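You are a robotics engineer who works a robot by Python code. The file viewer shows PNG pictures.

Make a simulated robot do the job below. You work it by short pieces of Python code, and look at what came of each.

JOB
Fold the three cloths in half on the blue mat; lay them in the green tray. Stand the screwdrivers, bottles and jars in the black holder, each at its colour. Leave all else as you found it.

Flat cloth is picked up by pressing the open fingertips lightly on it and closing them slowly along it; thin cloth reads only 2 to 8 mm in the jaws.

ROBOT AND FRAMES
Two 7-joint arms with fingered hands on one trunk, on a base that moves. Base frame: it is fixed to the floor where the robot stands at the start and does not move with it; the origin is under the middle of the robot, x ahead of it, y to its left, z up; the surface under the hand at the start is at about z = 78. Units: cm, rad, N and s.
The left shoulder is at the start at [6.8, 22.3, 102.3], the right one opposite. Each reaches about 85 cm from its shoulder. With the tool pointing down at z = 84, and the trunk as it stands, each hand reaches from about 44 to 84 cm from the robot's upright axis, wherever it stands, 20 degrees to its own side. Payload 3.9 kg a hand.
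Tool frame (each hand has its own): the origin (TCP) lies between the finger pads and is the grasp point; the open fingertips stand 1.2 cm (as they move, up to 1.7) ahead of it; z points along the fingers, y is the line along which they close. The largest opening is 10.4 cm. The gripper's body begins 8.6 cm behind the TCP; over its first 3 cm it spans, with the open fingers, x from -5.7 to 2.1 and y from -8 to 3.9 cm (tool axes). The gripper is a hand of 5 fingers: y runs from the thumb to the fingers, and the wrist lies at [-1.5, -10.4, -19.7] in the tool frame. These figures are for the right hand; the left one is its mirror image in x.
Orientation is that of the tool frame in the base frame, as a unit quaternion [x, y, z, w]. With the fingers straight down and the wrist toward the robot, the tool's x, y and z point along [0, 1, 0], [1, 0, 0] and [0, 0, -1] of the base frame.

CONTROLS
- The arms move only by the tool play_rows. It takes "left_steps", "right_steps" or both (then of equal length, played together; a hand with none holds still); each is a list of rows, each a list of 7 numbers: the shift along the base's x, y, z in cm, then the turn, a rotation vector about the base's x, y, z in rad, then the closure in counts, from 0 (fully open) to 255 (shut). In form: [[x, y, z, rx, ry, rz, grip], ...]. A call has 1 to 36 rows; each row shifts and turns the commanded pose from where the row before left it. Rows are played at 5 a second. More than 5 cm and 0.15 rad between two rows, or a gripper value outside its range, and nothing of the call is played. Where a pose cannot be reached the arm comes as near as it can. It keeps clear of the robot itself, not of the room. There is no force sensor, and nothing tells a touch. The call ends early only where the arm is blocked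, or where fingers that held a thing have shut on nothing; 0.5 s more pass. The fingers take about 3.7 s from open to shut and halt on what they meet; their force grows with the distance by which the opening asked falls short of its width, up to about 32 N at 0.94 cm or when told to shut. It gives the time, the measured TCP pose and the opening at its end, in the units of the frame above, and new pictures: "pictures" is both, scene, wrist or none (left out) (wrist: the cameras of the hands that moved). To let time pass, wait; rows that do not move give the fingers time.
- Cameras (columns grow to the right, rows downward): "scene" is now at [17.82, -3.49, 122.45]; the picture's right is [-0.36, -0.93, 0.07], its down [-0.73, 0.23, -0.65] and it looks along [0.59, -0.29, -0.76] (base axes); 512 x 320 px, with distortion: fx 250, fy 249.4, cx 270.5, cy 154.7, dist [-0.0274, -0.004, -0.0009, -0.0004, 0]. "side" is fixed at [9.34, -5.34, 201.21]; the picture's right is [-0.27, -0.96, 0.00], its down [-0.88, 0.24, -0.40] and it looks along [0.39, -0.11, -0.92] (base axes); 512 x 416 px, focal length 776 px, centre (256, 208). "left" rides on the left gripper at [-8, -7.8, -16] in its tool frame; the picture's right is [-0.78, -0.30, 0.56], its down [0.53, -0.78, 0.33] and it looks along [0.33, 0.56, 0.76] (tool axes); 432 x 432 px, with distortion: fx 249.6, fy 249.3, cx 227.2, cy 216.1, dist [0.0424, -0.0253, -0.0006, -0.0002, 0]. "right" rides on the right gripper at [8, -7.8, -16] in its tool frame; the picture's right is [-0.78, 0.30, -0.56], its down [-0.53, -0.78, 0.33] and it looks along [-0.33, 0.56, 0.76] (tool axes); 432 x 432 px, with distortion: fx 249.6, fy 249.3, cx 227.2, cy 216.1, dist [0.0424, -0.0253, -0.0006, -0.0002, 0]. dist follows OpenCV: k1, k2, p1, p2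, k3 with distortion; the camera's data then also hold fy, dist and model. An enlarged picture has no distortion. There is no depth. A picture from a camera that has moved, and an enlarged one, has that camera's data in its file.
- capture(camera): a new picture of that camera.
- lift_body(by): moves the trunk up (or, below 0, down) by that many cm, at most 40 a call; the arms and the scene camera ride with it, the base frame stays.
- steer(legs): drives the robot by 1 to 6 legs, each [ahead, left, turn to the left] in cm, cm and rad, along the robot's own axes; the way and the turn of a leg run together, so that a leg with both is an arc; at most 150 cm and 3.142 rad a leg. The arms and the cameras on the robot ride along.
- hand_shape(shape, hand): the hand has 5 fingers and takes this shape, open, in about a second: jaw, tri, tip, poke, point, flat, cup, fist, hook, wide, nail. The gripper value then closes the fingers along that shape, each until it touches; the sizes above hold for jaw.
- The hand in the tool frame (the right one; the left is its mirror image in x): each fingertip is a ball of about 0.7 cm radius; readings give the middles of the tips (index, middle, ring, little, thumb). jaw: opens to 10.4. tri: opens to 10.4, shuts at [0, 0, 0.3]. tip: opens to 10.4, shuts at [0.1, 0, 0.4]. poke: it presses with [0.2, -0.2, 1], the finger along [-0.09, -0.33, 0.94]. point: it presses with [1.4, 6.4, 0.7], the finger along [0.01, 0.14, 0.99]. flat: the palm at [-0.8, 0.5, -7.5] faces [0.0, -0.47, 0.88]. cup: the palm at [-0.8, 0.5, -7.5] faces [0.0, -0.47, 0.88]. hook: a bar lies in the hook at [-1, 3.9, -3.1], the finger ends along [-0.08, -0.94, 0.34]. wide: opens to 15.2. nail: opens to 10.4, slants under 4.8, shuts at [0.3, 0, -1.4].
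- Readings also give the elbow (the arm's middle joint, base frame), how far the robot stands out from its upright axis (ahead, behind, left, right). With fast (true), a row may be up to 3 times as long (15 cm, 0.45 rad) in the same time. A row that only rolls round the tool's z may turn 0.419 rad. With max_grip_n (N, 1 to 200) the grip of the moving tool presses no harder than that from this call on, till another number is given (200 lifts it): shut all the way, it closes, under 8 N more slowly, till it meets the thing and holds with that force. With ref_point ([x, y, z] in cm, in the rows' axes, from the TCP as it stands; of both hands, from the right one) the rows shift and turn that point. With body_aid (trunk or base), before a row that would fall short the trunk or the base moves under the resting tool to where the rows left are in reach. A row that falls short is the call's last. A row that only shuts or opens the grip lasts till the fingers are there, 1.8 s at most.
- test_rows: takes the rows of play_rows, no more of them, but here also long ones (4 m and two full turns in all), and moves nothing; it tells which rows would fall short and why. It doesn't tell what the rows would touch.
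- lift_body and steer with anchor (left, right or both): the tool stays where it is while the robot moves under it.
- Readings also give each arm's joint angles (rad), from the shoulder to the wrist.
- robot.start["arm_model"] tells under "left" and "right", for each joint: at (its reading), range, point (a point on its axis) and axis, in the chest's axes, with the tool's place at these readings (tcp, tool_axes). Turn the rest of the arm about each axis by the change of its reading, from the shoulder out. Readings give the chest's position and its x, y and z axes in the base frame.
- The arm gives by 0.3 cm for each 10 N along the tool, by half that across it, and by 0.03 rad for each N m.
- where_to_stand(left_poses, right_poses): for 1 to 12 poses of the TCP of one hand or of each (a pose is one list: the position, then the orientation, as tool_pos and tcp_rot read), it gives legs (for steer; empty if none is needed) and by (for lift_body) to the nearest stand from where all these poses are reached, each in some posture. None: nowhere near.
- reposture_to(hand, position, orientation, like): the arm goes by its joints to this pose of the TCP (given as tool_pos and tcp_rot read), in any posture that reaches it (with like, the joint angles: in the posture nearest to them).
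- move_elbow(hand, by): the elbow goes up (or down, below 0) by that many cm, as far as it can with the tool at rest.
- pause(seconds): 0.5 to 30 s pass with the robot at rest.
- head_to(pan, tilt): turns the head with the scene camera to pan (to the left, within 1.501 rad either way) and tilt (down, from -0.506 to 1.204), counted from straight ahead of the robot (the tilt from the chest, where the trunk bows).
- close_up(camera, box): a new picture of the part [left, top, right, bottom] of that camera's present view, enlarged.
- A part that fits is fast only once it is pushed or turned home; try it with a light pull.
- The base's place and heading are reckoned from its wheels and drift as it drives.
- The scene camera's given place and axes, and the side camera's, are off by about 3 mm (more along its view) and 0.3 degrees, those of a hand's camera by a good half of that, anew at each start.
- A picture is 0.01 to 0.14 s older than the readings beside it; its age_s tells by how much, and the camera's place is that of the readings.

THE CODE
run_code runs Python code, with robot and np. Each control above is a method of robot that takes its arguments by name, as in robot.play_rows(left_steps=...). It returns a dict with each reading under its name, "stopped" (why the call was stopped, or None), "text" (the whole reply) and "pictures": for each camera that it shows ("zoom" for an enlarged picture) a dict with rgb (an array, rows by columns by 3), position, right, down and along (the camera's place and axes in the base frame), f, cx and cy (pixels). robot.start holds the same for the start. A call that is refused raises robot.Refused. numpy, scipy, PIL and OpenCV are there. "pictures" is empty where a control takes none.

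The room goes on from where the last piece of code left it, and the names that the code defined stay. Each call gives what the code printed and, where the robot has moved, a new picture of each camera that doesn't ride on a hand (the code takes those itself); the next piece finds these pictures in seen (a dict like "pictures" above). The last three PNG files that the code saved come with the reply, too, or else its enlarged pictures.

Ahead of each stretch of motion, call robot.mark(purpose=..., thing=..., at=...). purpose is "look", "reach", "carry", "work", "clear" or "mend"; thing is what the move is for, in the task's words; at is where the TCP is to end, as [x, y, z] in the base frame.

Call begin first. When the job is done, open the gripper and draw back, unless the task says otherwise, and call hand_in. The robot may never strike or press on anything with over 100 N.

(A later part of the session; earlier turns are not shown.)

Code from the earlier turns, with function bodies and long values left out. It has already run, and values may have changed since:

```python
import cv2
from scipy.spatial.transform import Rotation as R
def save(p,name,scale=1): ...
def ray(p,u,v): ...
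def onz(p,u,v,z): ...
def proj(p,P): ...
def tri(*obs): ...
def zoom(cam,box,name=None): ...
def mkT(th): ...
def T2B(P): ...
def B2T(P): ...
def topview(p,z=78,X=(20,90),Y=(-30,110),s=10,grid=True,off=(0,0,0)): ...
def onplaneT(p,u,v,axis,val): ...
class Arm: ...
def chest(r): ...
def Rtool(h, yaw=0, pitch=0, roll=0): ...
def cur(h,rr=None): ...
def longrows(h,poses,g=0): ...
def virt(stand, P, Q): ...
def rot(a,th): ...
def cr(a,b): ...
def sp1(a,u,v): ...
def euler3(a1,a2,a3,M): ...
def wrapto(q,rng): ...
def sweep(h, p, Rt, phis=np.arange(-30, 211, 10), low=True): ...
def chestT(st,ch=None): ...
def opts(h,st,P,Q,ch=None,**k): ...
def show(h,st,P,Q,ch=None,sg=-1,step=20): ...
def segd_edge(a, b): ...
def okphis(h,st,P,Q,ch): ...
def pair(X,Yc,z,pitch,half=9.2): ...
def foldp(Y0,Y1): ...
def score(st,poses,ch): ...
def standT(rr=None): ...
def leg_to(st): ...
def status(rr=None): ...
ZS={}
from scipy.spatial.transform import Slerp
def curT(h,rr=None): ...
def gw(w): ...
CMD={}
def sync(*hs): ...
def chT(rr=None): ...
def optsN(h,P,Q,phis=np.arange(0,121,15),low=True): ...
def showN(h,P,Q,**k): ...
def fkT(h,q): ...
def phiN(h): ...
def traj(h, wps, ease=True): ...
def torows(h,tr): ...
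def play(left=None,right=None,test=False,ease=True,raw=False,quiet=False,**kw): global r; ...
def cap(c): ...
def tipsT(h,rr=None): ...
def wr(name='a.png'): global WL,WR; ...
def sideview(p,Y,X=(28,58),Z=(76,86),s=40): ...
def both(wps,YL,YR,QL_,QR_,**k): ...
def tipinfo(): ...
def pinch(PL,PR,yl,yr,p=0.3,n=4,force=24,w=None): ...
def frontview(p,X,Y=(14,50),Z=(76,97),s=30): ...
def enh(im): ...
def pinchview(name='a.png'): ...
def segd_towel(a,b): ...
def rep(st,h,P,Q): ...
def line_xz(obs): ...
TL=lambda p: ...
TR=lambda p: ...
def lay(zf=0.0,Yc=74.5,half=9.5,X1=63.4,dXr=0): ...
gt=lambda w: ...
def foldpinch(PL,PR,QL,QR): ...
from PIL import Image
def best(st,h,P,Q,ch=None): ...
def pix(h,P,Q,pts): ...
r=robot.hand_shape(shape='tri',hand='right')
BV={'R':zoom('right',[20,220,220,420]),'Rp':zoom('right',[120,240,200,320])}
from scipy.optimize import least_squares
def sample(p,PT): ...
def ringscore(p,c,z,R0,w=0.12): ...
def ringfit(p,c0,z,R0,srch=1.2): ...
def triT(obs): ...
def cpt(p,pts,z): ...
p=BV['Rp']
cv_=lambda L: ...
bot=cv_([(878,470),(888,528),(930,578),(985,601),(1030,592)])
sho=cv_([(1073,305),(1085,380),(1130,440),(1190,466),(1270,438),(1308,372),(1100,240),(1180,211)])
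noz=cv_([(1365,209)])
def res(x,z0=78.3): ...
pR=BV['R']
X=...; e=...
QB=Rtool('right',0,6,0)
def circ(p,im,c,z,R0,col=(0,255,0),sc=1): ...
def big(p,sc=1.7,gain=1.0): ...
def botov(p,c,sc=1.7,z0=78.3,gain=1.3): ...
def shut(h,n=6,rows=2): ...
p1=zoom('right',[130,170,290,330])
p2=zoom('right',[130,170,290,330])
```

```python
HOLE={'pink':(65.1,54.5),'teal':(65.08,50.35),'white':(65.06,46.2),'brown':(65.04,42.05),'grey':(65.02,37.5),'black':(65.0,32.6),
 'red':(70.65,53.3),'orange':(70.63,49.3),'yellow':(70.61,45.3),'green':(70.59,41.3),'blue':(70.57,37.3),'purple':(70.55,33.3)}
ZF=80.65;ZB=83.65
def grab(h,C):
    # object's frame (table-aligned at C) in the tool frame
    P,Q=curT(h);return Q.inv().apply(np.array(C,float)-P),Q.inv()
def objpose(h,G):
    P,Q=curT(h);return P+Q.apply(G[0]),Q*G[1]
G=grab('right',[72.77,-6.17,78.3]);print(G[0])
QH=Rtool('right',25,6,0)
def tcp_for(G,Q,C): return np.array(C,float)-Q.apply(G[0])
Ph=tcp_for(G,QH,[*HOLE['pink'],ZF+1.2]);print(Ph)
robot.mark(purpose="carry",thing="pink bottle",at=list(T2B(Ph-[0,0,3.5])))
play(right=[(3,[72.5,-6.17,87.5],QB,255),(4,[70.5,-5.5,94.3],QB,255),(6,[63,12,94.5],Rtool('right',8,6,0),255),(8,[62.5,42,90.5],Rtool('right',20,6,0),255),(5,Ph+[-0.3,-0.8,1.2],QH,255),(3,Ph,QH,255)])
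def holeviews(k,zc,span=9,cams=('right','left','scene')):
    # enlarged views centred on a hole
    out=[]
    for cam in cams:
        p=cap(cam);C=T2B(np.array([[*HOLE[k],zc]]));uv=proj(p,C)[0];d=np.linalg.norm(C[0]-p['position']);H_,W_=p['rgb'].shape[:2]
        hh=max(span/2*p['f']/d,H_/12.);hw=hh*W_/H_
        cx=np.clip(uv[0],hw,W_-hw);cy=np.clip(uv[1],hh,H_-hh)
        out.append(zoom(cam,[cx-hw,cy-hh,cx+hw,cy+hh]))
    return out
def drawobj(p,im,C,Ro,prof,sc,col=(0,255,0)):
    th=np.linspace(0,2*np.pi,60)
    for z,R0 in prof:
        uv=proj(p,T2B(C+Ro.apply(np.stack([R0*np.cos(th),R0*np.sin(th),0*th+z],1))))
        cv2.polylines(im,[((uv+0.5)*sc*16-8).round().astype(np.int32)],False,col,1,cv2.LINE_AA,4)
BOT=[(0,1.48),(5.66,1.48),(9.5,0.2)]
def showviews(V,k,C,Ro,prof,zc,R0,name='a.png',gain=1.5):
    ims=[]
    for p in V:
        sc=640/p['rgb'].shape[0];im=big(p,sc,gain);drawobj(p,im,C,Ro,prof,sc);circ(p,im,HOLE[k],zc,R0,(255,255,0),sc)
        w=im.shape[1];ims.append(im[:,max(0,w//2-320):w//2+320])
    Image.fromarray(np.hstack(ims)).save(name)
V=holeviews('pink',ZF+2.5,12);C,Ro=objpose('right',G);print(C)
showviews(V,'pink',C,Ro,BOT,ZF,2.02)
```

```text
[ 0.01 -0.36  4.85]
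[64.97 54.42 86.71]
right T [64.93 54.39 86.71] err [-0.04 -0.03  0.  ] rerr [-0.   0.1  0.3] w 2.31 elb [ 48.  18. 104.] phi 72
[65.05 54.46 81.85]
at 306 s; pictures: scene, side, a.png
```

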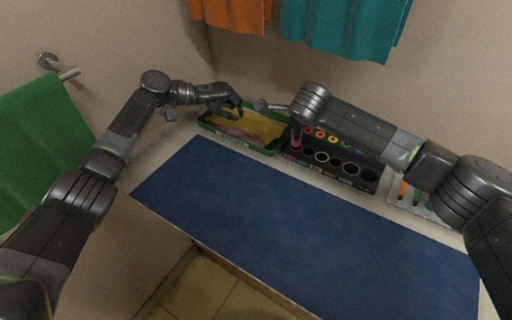

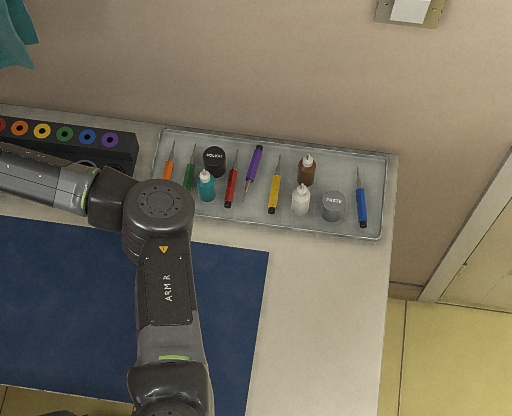

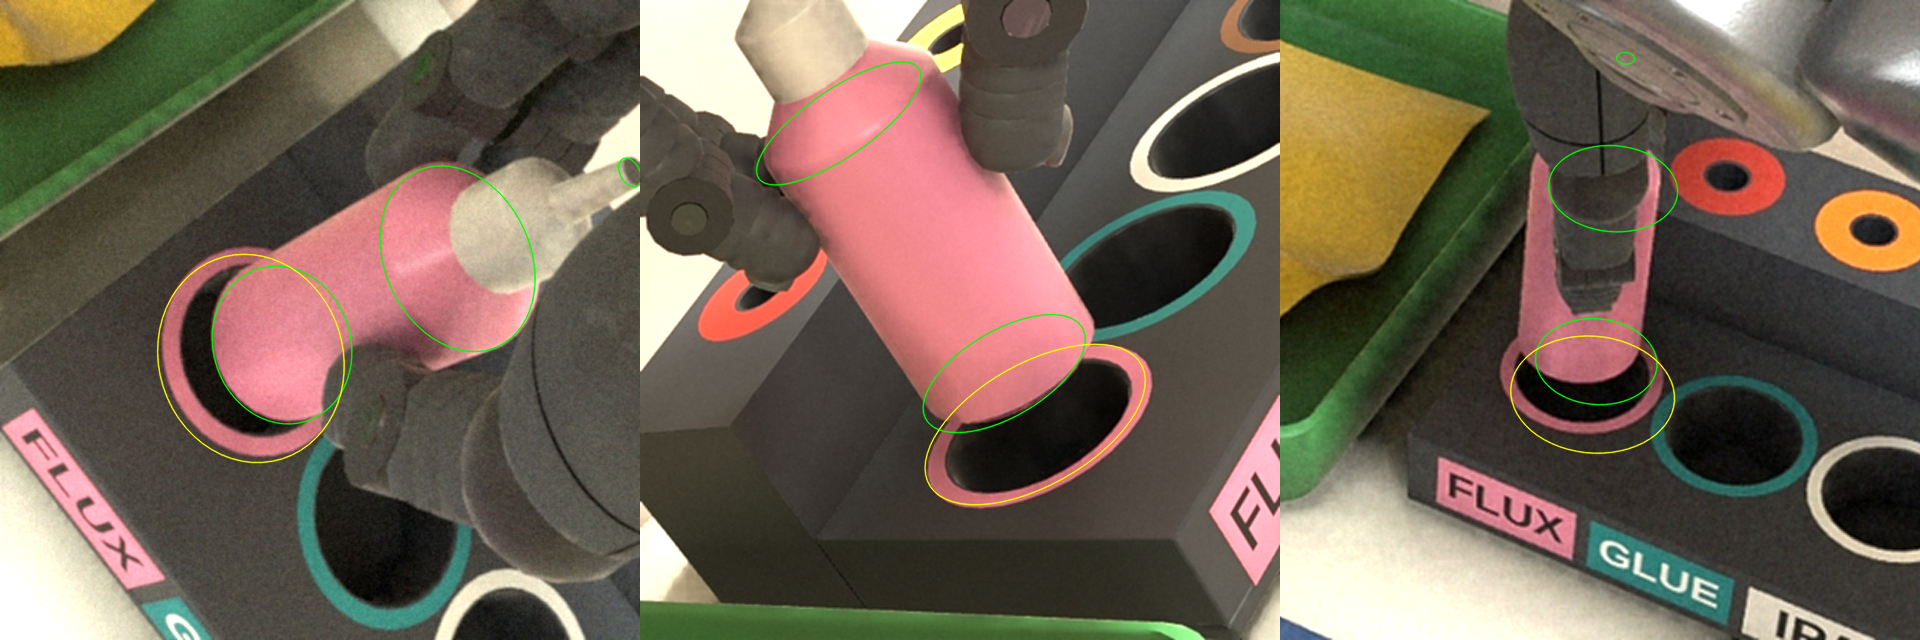

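```python
Ph=Ph+[0.1,0.02,0]
play(right=[(3,Ph-[0,0,1.6],QH,255),(3,Ph-[0,0,3.35],QH,255)])
V=holeviews('pink',ZF+1.5,12);C,Ro=objpose('right',G);print(C,np.array(r['right_fingertips'])[[0,1,4]].tolist())
showviews(V,'pink',C,Ro,BOT,ZF,2.02)
```

```text
right T [65.07 54.4  83.38] err [-0.   -0.05  0.02] rerr [-0.   0.1  0.2] w 2.31 elb [ 48.  18. 102.] phi 72
[65.19 54.47 78.52] [[0.9, 1.56, 0.41], [-0.94, 1.56, 0.38], [0.04, -2.23, 0.26]]
at 308 s; pictures: scene, side, a.png
```

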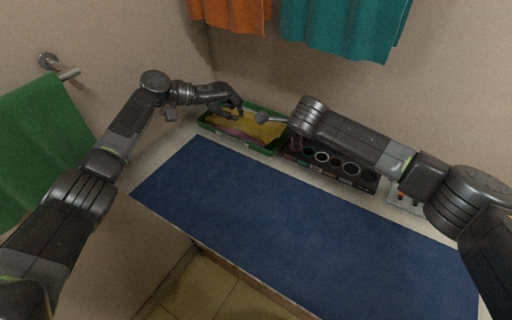

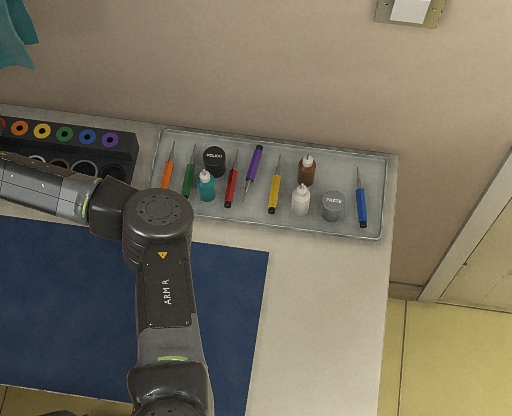

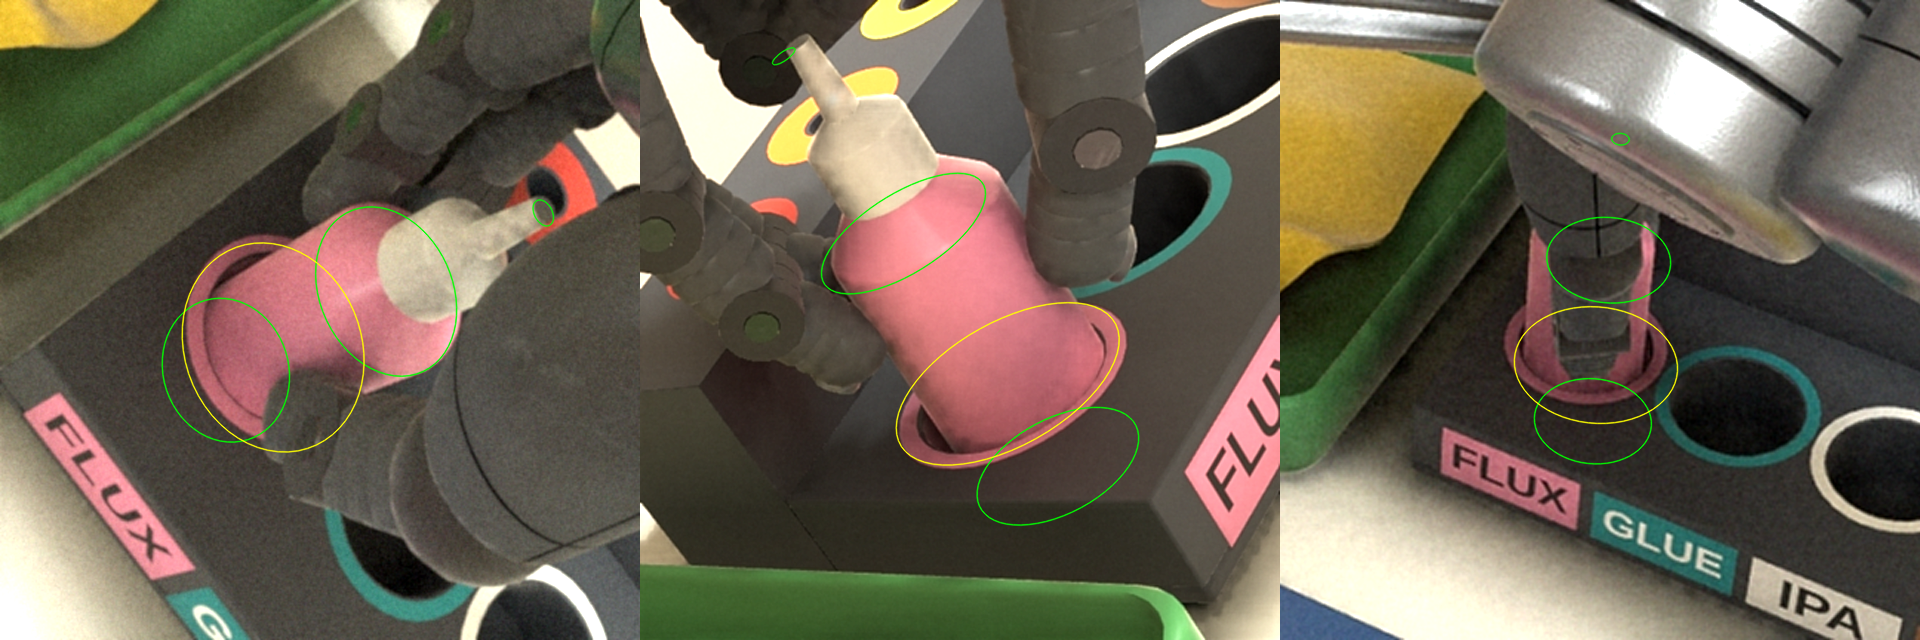

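```python
def release(h,w,rows=2):
    play(**{h:[(1,None,None,w),(rows,None,None,w)]},ease=False)
    if r['stopped']: sync(h)
play(right=[(1,Ph-[0,0,3.55],QH,255)])
robot.mark(purpose="clear",thing="pink bottle",at=list(T2B(Ph+[0,0,4])))
release('right',gw(3.6))
play(right=[(5,Ph+[-0.1,0,3.6],QH,gw(3.6))])
robot.mark(purpose="reach",thing="teal bottle",at=list(T2B([66,15.3,83.2])))
QB=Rtool('right',55,6,0)
play(right=[(2,Ph+[-0.8,-2,5.5],QH,gw(3.8)),(8,[64.5,25,93],Rtool('right',45,6,0),gw(4.6)),(5,[65.3,15.5,90.5],QB,gw(4.6))])
p=zoom('right',[90,190,270,370])
Image.fromarray(np.hstack([botov(p,(65.6,15.7)),big(zoom('left',[265,125,385,245]),1.7,1.3)])).save('a.png')
```

```text
right T [65.08 54.4  83.36] err [ 0.02 -0.04  0.2 ] rerr [0.1 0.  0.3] w 2.31 elb [ 48.  18. 102.] phi 72
right T [64.79 54.5  83.35] err [-0.28  0.05  0.19] rerr [ 0.  -0.1  0.3] w 3.5 elb [ 48.  18. 102.] phi 72
right T [65.   54.45 90.4 ] err [0.03 0.01 0.09] rerr [-0.   0.1  0.3] w 3.56 elb [ 49.  18. 106.] phi 72
right T [65.28 15.48 90.5 ] err [-0.02 -0.02  0.  ] rerr [ 0.2  0.3 -0.1] w 4.39 elb [ 38. -17. 110.] phi 84
at 316 s; pictures: scene, side, a.png
```

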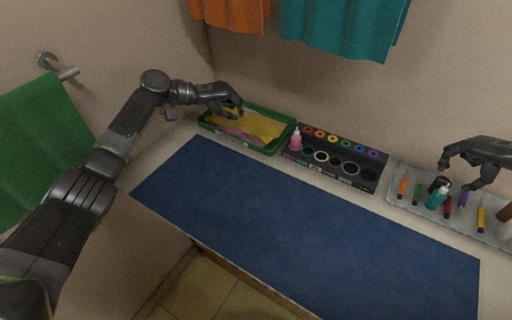

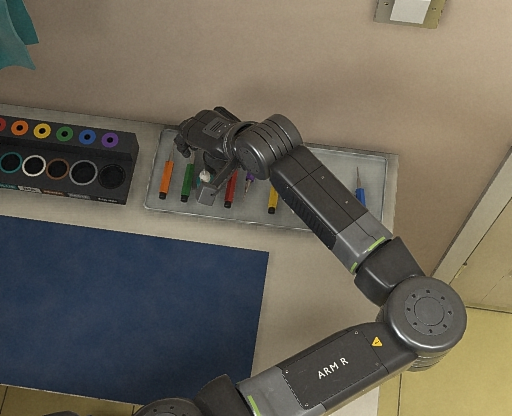

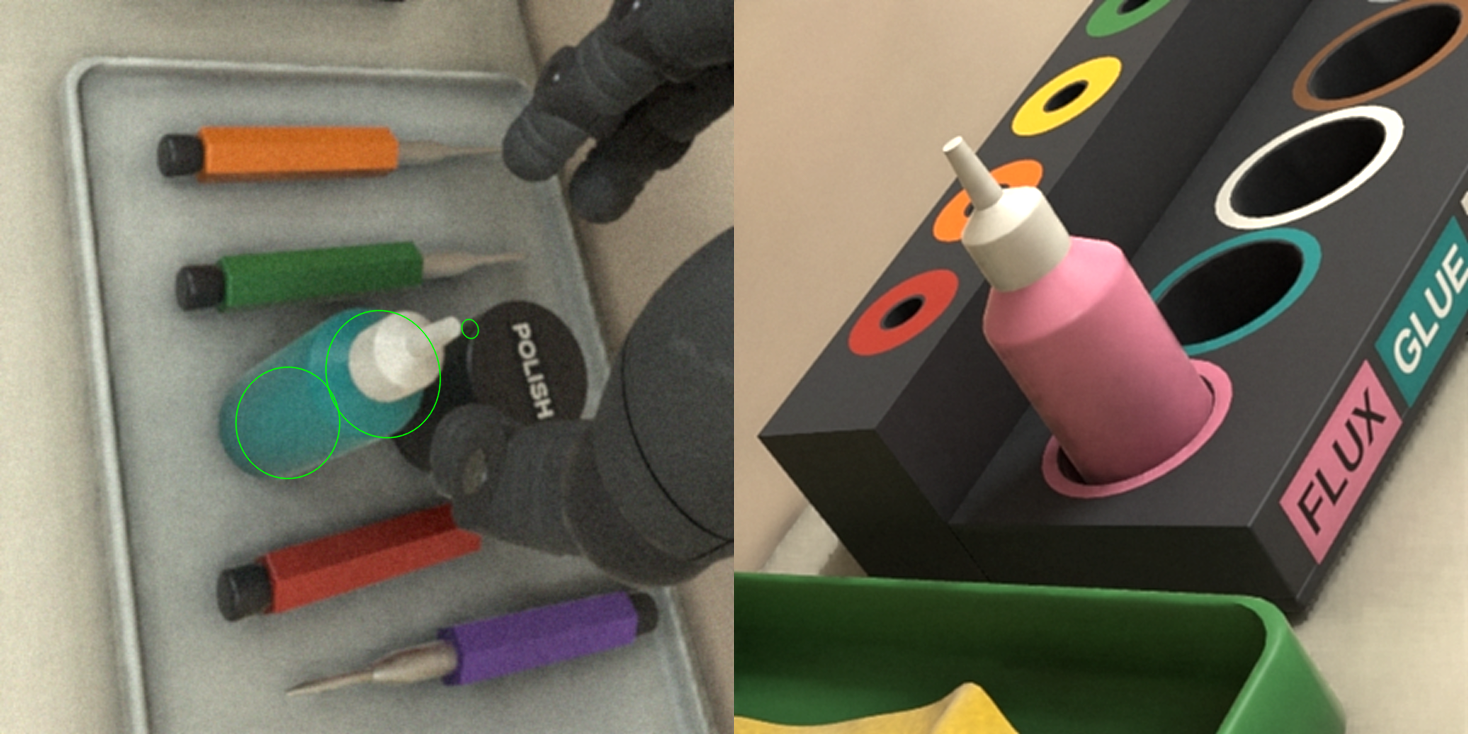

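```python
SV={'A':p}
c=onplaneT(p,451/1.7,326/1.7,2,87.8);print(c)
cj=onplaneT(p,528/1.7,366/1.7,2,83.8);print(cj)
p2=zoom('right',[130,250,240,330])
im=botov(p2,c[:2]);circ(p2,im,cj[:2],83.8,1.85,(255,0,0),1.7);circ(p2,im,cj[:2],78.3,1.85,(255,0,0),1.7)
Image.fromarray(im).save('a.png')
```

```text
[65.17 15.8  87.8 ]
[69.82 15.25 83.8 ]
at 316 s; pictures: a.png
```

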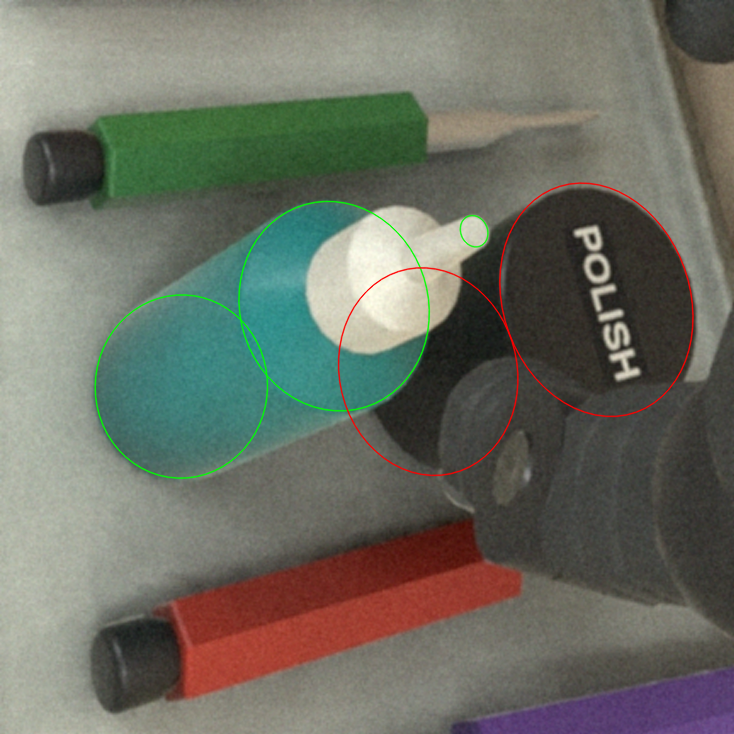

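```python
def bottle_grip(c,yaw,pitch=12,z=83.4,w=4.4,prof=BOT,n=6):
    global QB,G
    QB=Rtool('right',yaw,pitch,0);d=np.array([np.cos(np.radians(yaw)),np.sin(np.radians(yaw))]);xy=np.array(c[:2])-0.18*d
    z0=CMD['right'][0][2]
    play(right=[(3,[*xy,min(88.3,z0-1.5)],QB,gw(w)),(4,[*xy,z],QB,gw(w))],quiet=True)
    shut('right',n)
    p=zoom('right',[130,170,290,330]);im=big(p,1.7,1.3);drawobj(p,im,np.r_[c[:2],78.3],R.identity(),prof,1.7)
    Image.fromarray(im).save('a.png');G=grab('right',np.r_[c[:2],78.3]);print(G[0]);return p
pg=bottle_grip(c,55)
```

```text
right T [65.02 15.66 83.36] err [-0.05  0.02 -0.04] rerr [0.1 0.1 0. ] w 2.18 elb [ 37. -17. 108.] phi 92
tips [[0.86, 1.59, 0.46], [-0.79, 1.76, 0.39], [0.07, -2.28, 0.23]]
[-0.07 -0.86  4.99]
at 320 s; pictures: scene, side, a.png
```

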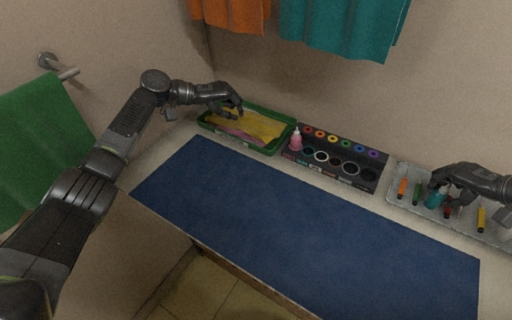

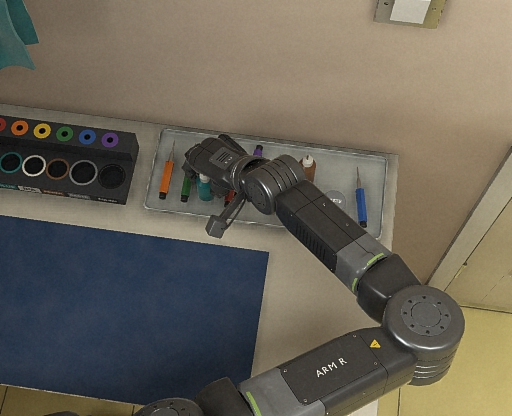

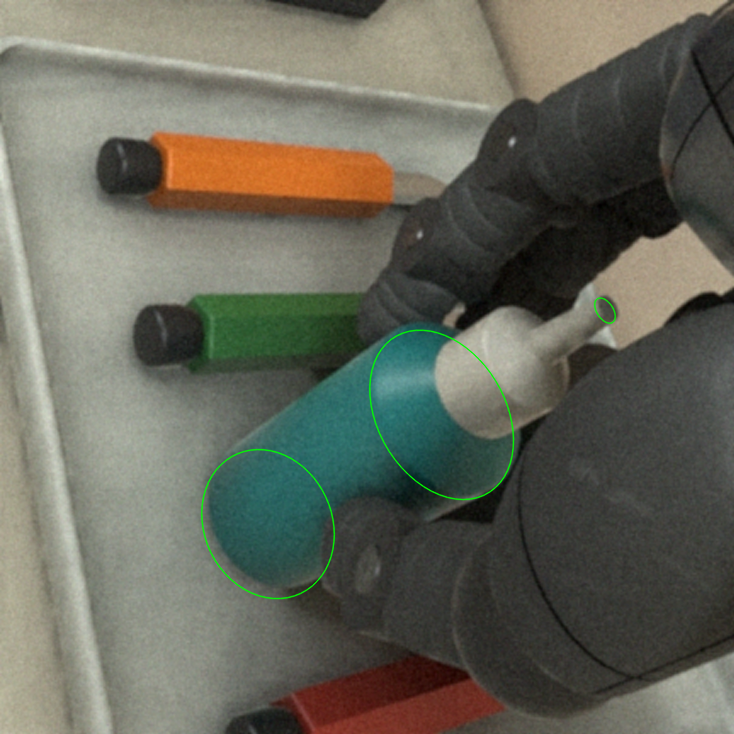

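```python
G=(G[0]+[0,0.17,0],G[1])
def bottle_carry(k,via,yaw=22,pitch=12,prof=BOT,R0=2.02,n_last=4):
    global QH,Ph,V
    QH=Rtool('right',yaw,pitch,0);Ph=tcp_for(G,QH,[HOLE[k][0]+0.1,HOLE[k][1]+0.04,ZF+1.0])
    robot.mark(purpose="carry",thing=NAME[k],at=list(T2B(Ph-[0,0,3.2])))
    play(right=[(n,P,Rtool('right',y,pitch,0),255) for n,P,y in via]+[(n_last,Ph+[-0.1,-0.9,0.8],QH,255),(3,Ph,QH,255)])
    V=holeviews(k,ZF+2.5,12);C,Ro=objpose('right',G);print(C)
    showviews(V,k,C,Ro,prof,ZF,R0)
NAME={k:k+' bottle' for k in('pink','teal','white','brown')};NAME.update({k:k+' jar' for k in('grey','black')});NAME.update({k:k+' screwdriver' for k in('red','orange','yellow','green','blue','purple')})
bottle_carry('teal',[(4,[64.8,15.9,87.5],55),(7,[63.8,33,88.8],36)],n_last=6)
```

```text
right T [64.82 50.28 86.68] err [-0.   -0.04  0.01] rerr [-0.2  0.1  0.2] w 2.15 elb [ 48.  14. 100.] phi 68
[65.17 50.33 81.65]
at 325 s; pictures: scene, side, a.png
```

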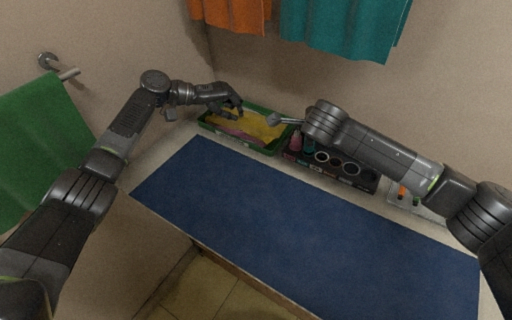

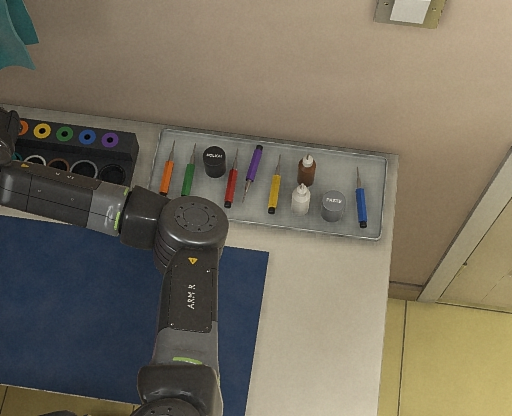

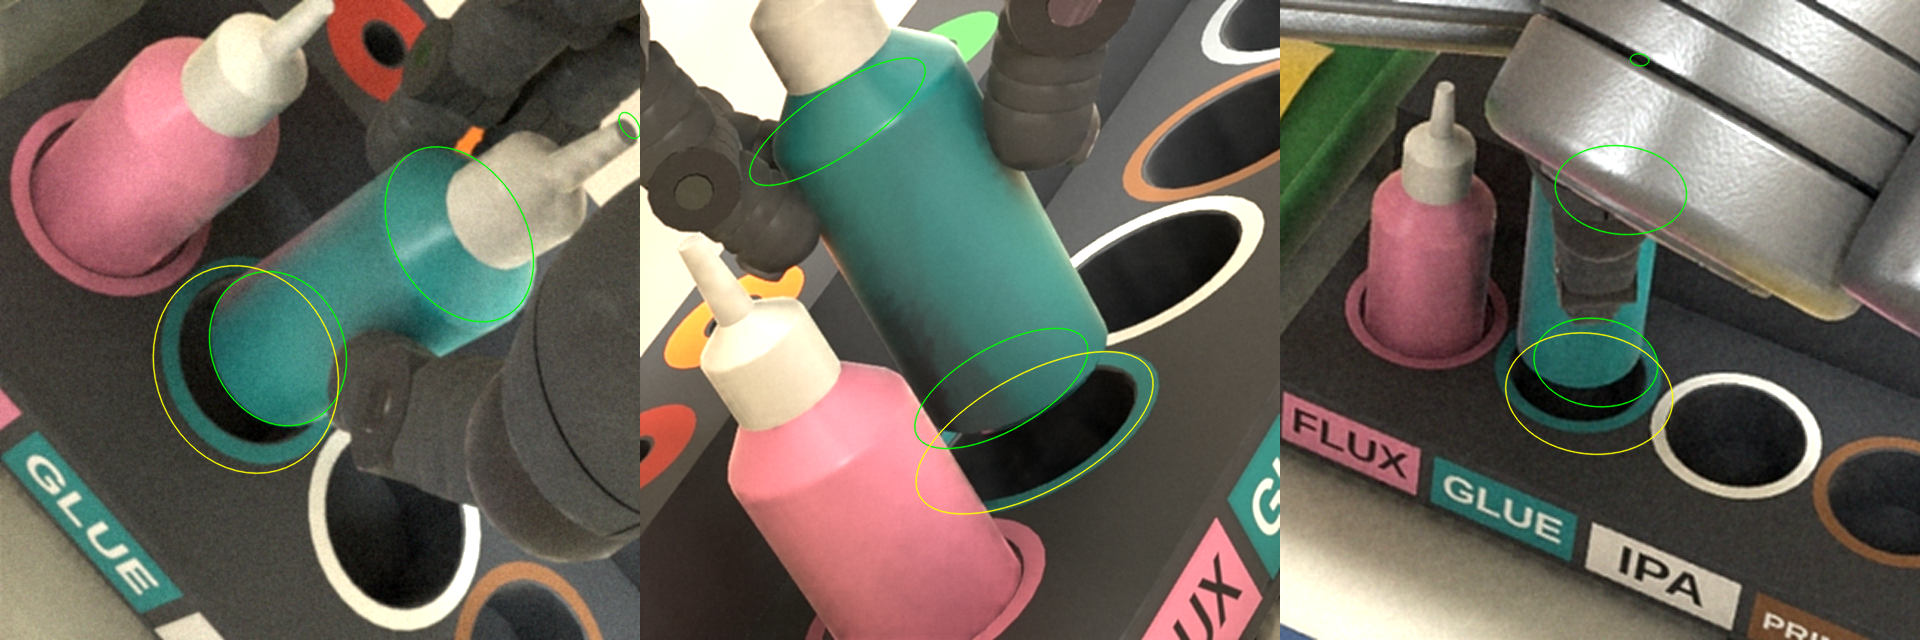

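```python
def bottle_insert(k,corr=(0,0),prof=BOT,R0=2.02,depth=3.25):
    global Ph
    Ph=Ph+[corr[0],corr[1],0]
    play(right=[(3,Ph-[0,0,1.4],QH,255),(3,Ph-[0,0,depth],QH,255)])
    V=holeviews(k,ZF+1.5,12);C,Ro=objpose('right',G);print(C,np.array(r['right_fingertips'])[[0,1,4]].tolist())
    showviews(V,k,C,Ro,prof,ZF,R0)
bottle_insert('teal',(0.08,0))
```

```text
right T [64.94 50.29 83.55] err [ 0.04 -0.03  0.13] rerr [-0.2  0.1  0.2] w 2.11 elb [47. 13. 99.] phi 68
[65.3  50.34 78.52] [[0.86, 1.59, 0.46], [-0.88, 1.71, 0.42], [-0.12, -2.24, 0.34]]
at 326 s; pictures: scene, side, a.png
```

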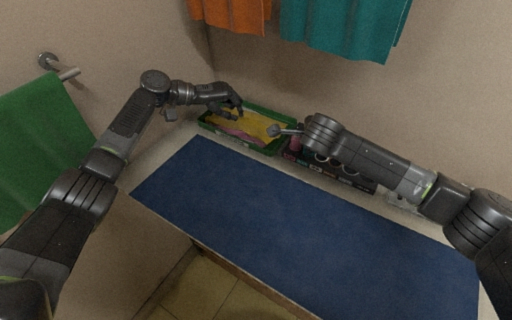

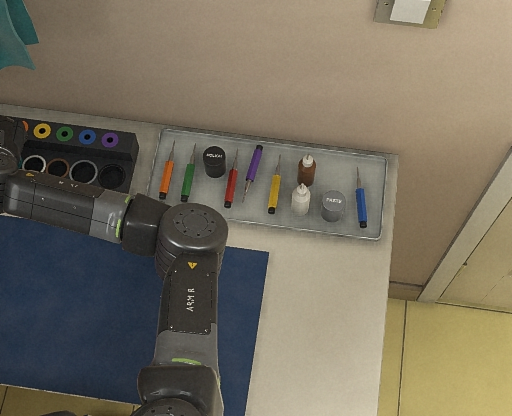

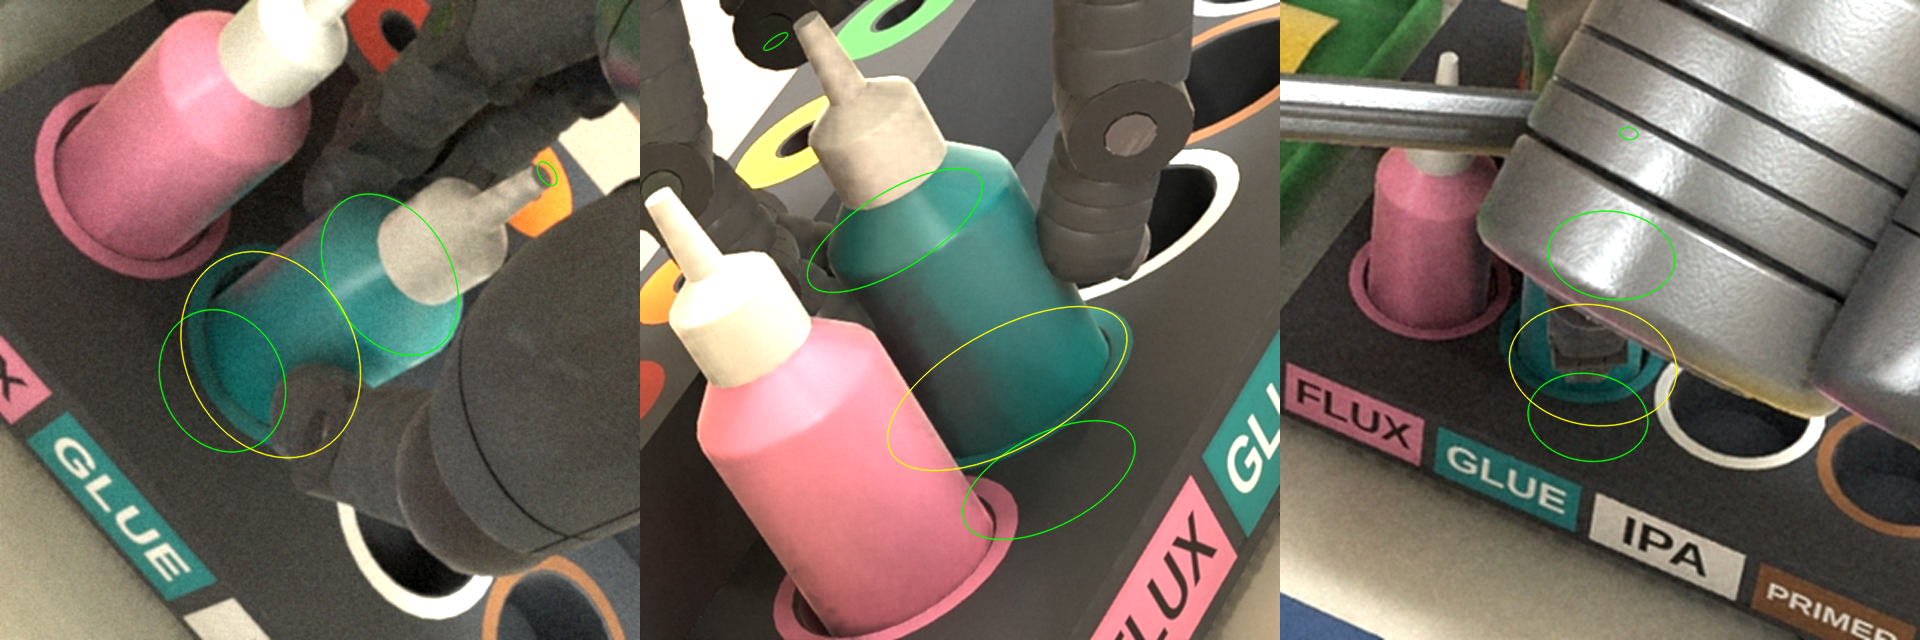

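```python
def let_go(k,nxt,c,yaw,w=3.4,lift=6.3,wn=4.4,pitch=12,zh=90.5):
    global QB
    P0=CMD['right'][0].copy();d=QH.apply([0,1,0]);d[2]=0;d/=np.linalg.norm(d);P1=P0-0.25*d+[0,0,0.15]
    robot.mark(purpose="clear",thing=NAME[k],at=list(T2B(P1+[0,0,lift])))
    play(right=[(1,None,None,gw(w)),(2,P1,None,gw(w))],ease=False)
    if r['stopped']: sync('right')
    play(right=[(5,P1+[0,0,lift],QH,gw(w))],quiet=True)
    if nxt is None: return
    robot.mark(purpose="reach",thing=NAME[nxt],at=list(T2B([c[0],c[1],83.4])))
    QB=Rtool('right',yaw,pitch,0);P2=P1+[0,0,lift];P3=np.array([c[0]-0.3,c[1],zh]);n=int(np.ceil(abs(P2[1]-P3[1])/3.6))
    Qm=Slerp([0,1],R.concatenate([QH,QB]))(0.8)
    play(right=[(2,P2+[-0.6,-2.2,1.5],QH,gw(w)),(n-2,[P3[0]-0.7,P3[1]+6,92.5],Qm,gw(wn)),(4,P3,QB,gw(wn))])
let_go('teal','white',(65.1,-0.6),45)
p=zoom('right',[110,210,270,370])
Image.fromarray(np.hstack([botov(p,(65.1,-0.6)),big(zoom('left',[265,115,385,235]),1.7,1.3)])).save('a.png')
```

```text
right T [64.68 50.17 83.58] err [ 0.01 -0.05  0.01] rerr [-0.2  0.1  0.2] w 3.46 elb [47. 13. 99.] phi 68
right T [64.76 -0.68 90.53] err [-0.04 -0.08  0.03] rerr [0.2 0.  0.2] w 4.36 elb [ 28. -22. 116.] phi 74
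at 334 s; pictures: scene, side, a.png
```

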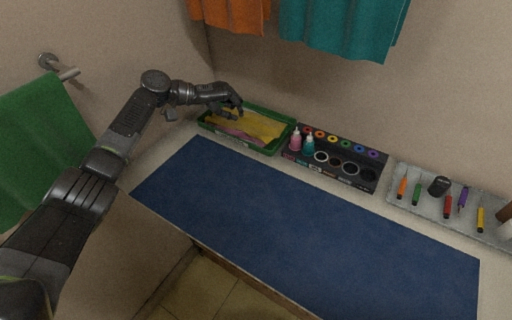

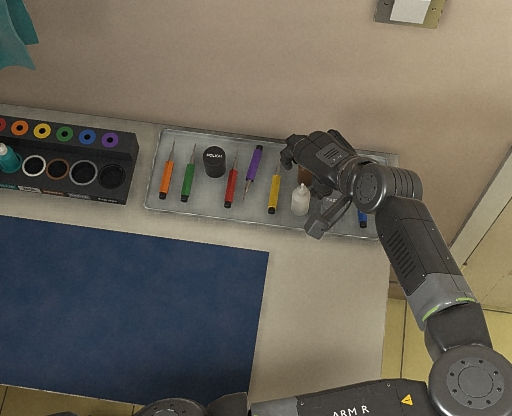

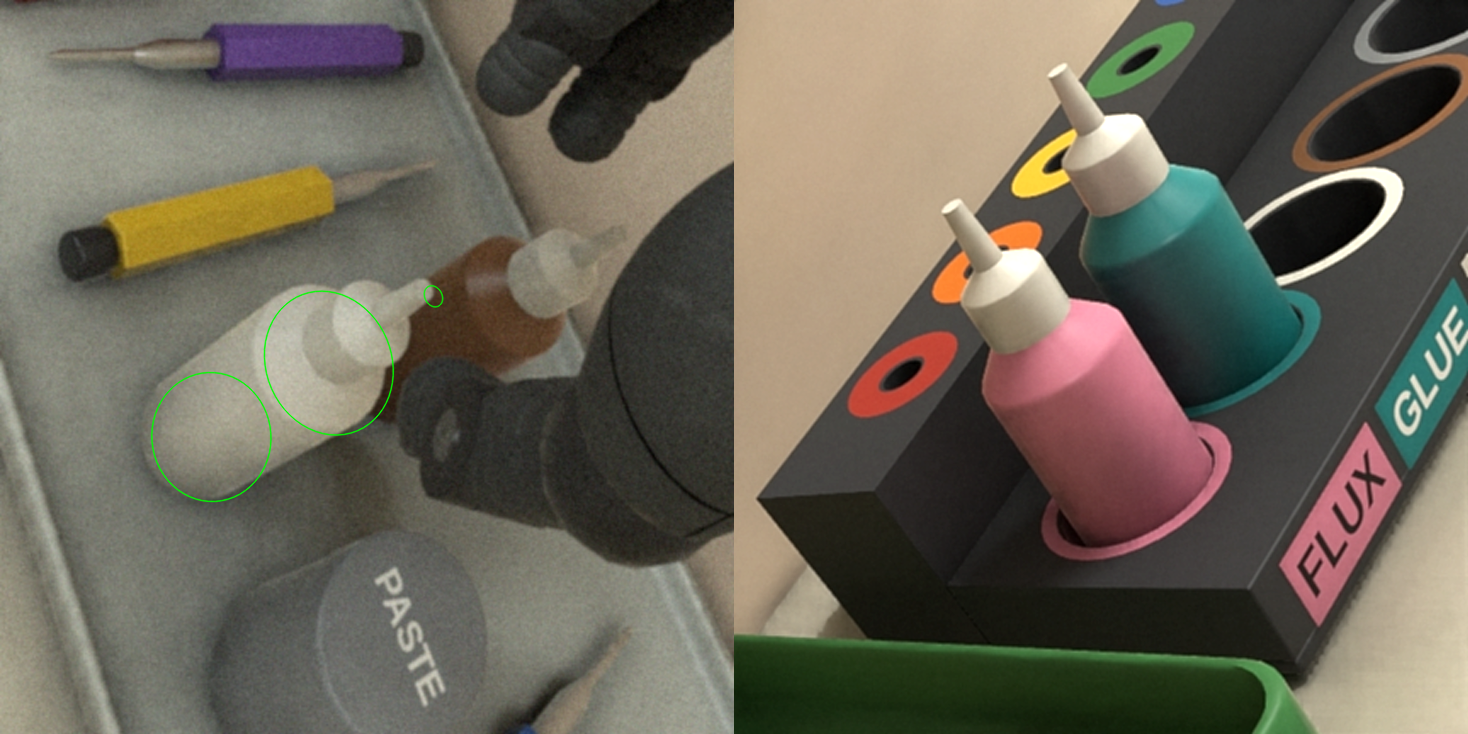

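```python
SV['B']=p
c=onplaneT(p,422/1.7,289/1.7,2,87.8);cb=onplaneT(p,617/1.7,236/1.7,2,87.8);print(c,cb)
pg=bottle_grip(c,45)
```

```text
[64.93 -0.42 87.8 ] [70.39 -0.78 87.8 ]
right T [64.79 -0.61 83.36] err [-0.02 -0.06 -0.04] rerr [0.2 0.  0.2] w 2.51 elb [ 30. -21. 114.] phi 92
tips [[0.85, 1.92, 0.44], [-0.92, 1.82, 0.36], [-0.01, -2.06, 0.26]]
[ 0.01 -0.83  5.  ]
at 339 s; pictures: scene, side, a.png
```

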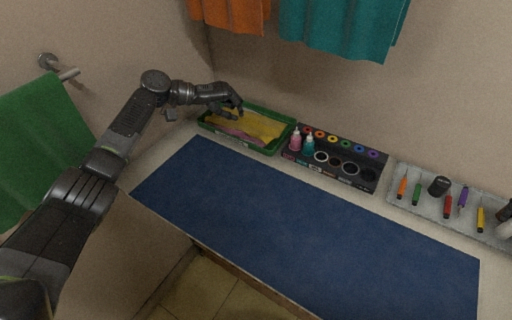

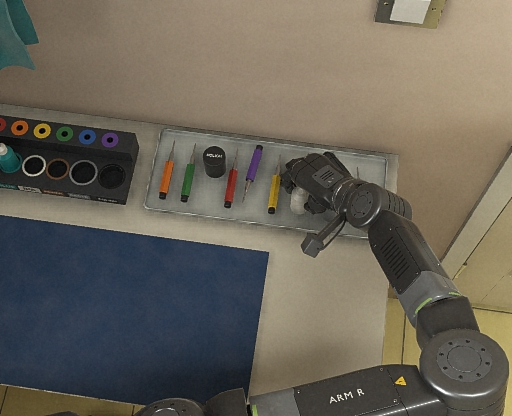

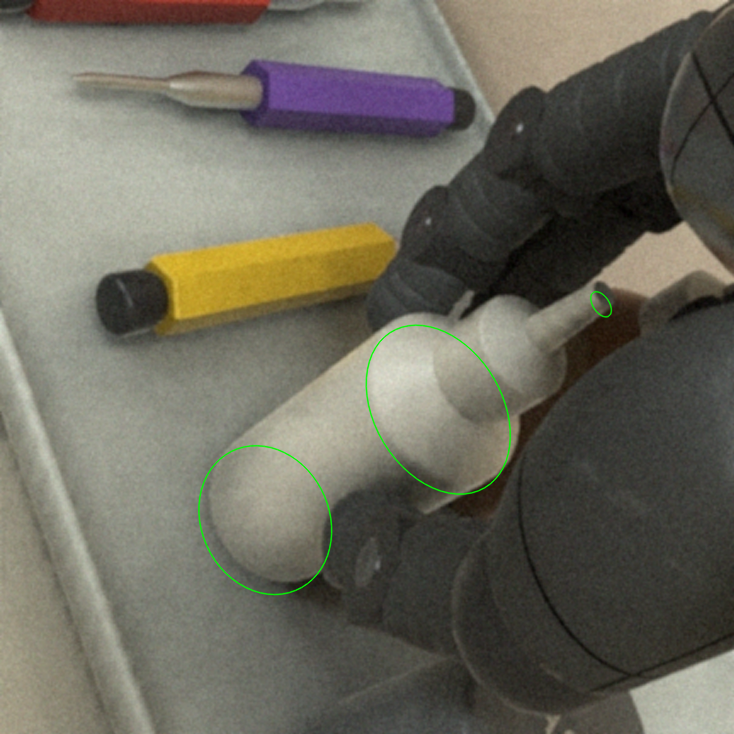

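```python
G=(G[0]+[0,0.28,0],G[1])
bottle_carry('white',[(4,[64.2,-0.3,87.6],45),(8,[63.3,26,88.8],32)],n_last=6)
```

```text
right T [64.72 45.96 86.64] err [ 0.02 -0.08 -0.01] rerr [0.  0.1 0.2] w 2.38 elb [48.  9. 99.] phi 66
[65.17 46.16 81.64]
at 344 s; pictures: scene, side, a.png
```

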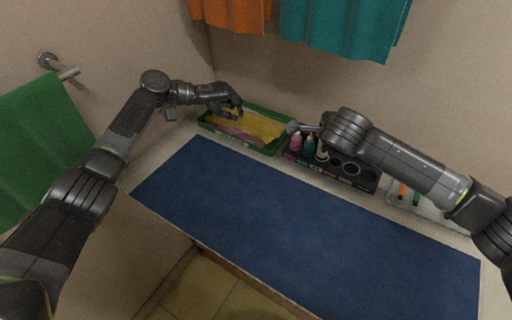

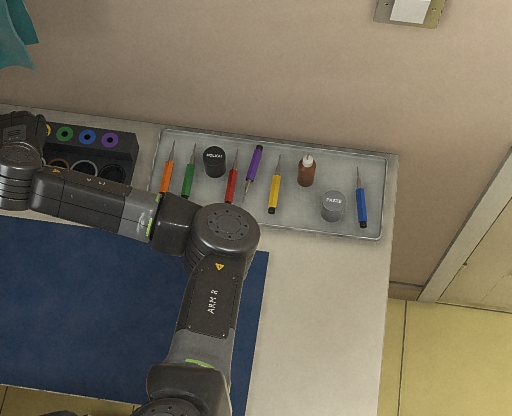

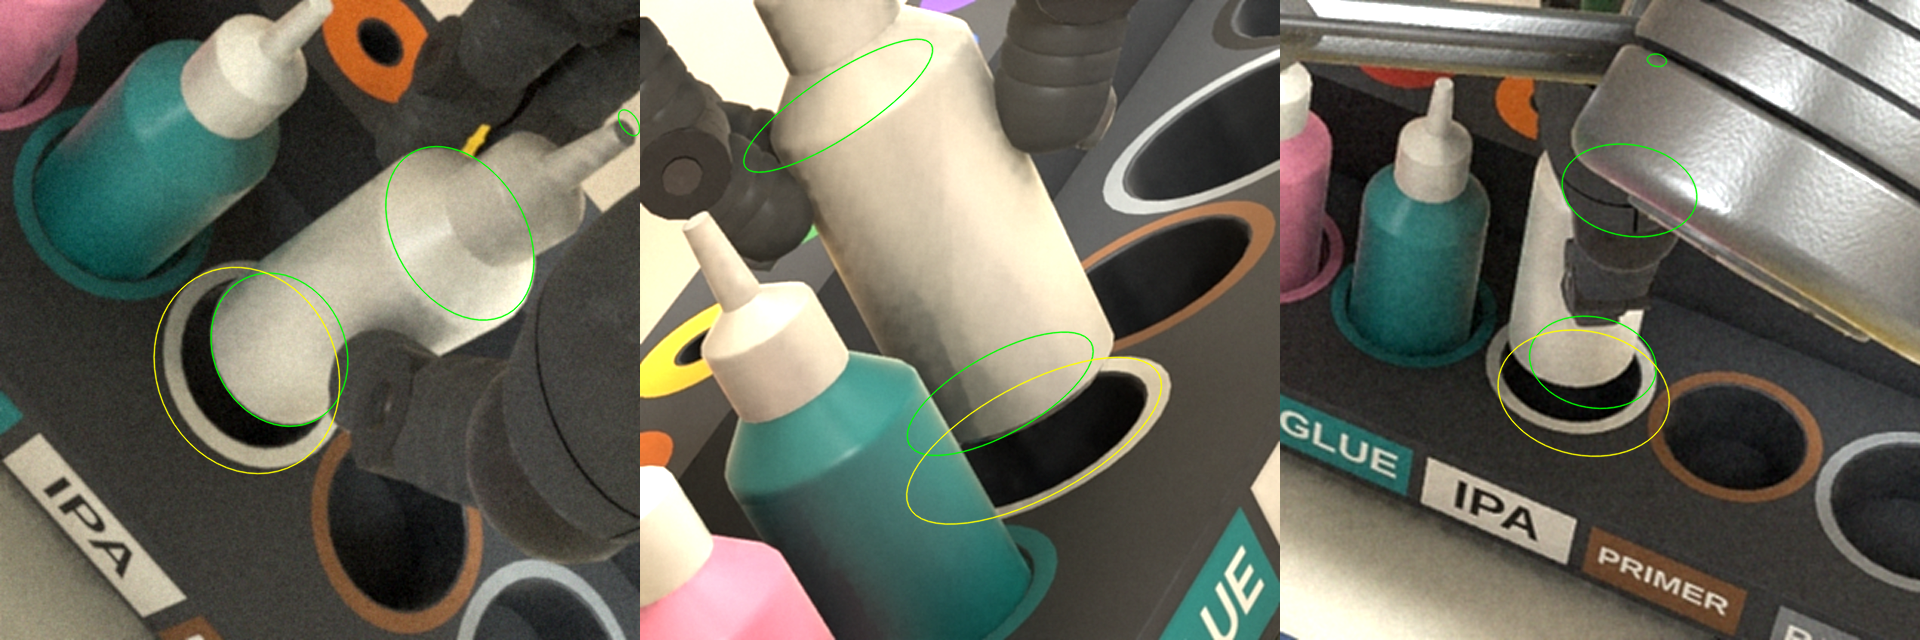

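```python
bottle_insert('white',(0.1,0.04),depth=3.18)
```

```text
right T [64.85 46.01 83.54] err [ 0.05 -0.07  0.07] rerr [0.  0.1 0.2] w 2.38 elb [47.  9. 98.] phi 66
[65.3  46.21 78.54] [[0.85, 1.92, 0.44], [-0.92, 1.82, 0.36], [-0.02, -2.1, 0.27]]
at 345 s; pictures: scene, side, a.png
```

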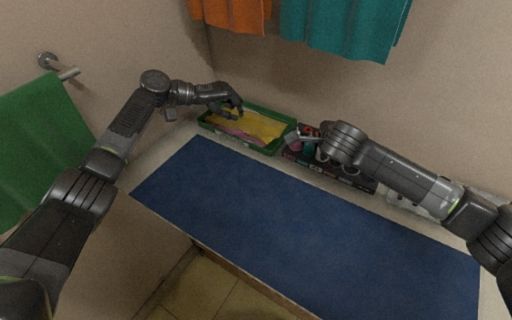

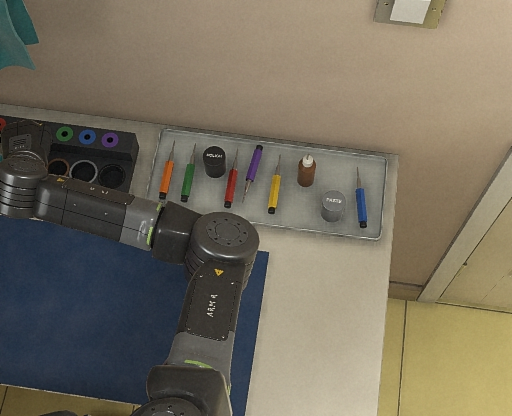

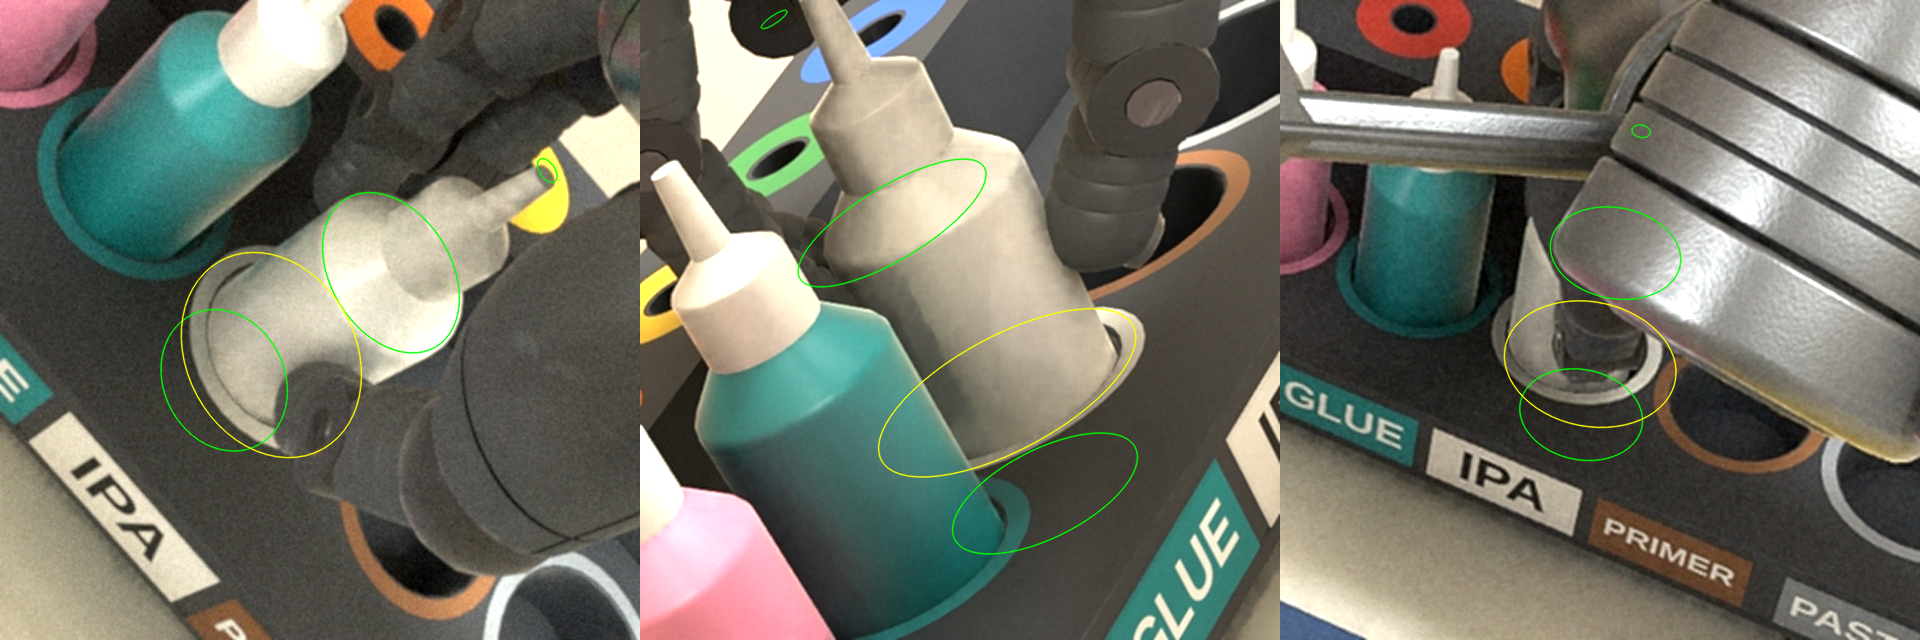

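```python
let_go('white','brown',(70.5,-0.85),15)
p=zoom('right',[110,210,270,370])
Image.fromarray(np.hstack([botov(p,(70.5,-0.85)),big(zoom('left',[275,95,395,215]),1.7,1.3)])).save('a.png')
```

```text
right T [64.62 45.86 83.58] err [ 0.05 -0.12 -0.04] rerr [0.  0.1 0.2] w 3.33 elb [47.  9. 98.] phi 66
right T [70.28 -0.88 90.5 ] err [ 0.08 -0.03  0.  ] rerr [0.2 0.2 0.1] w 4.22 elb [ 31. -21. 114.] phi 82
at 353 s; pictures: scene, side, a.png
```

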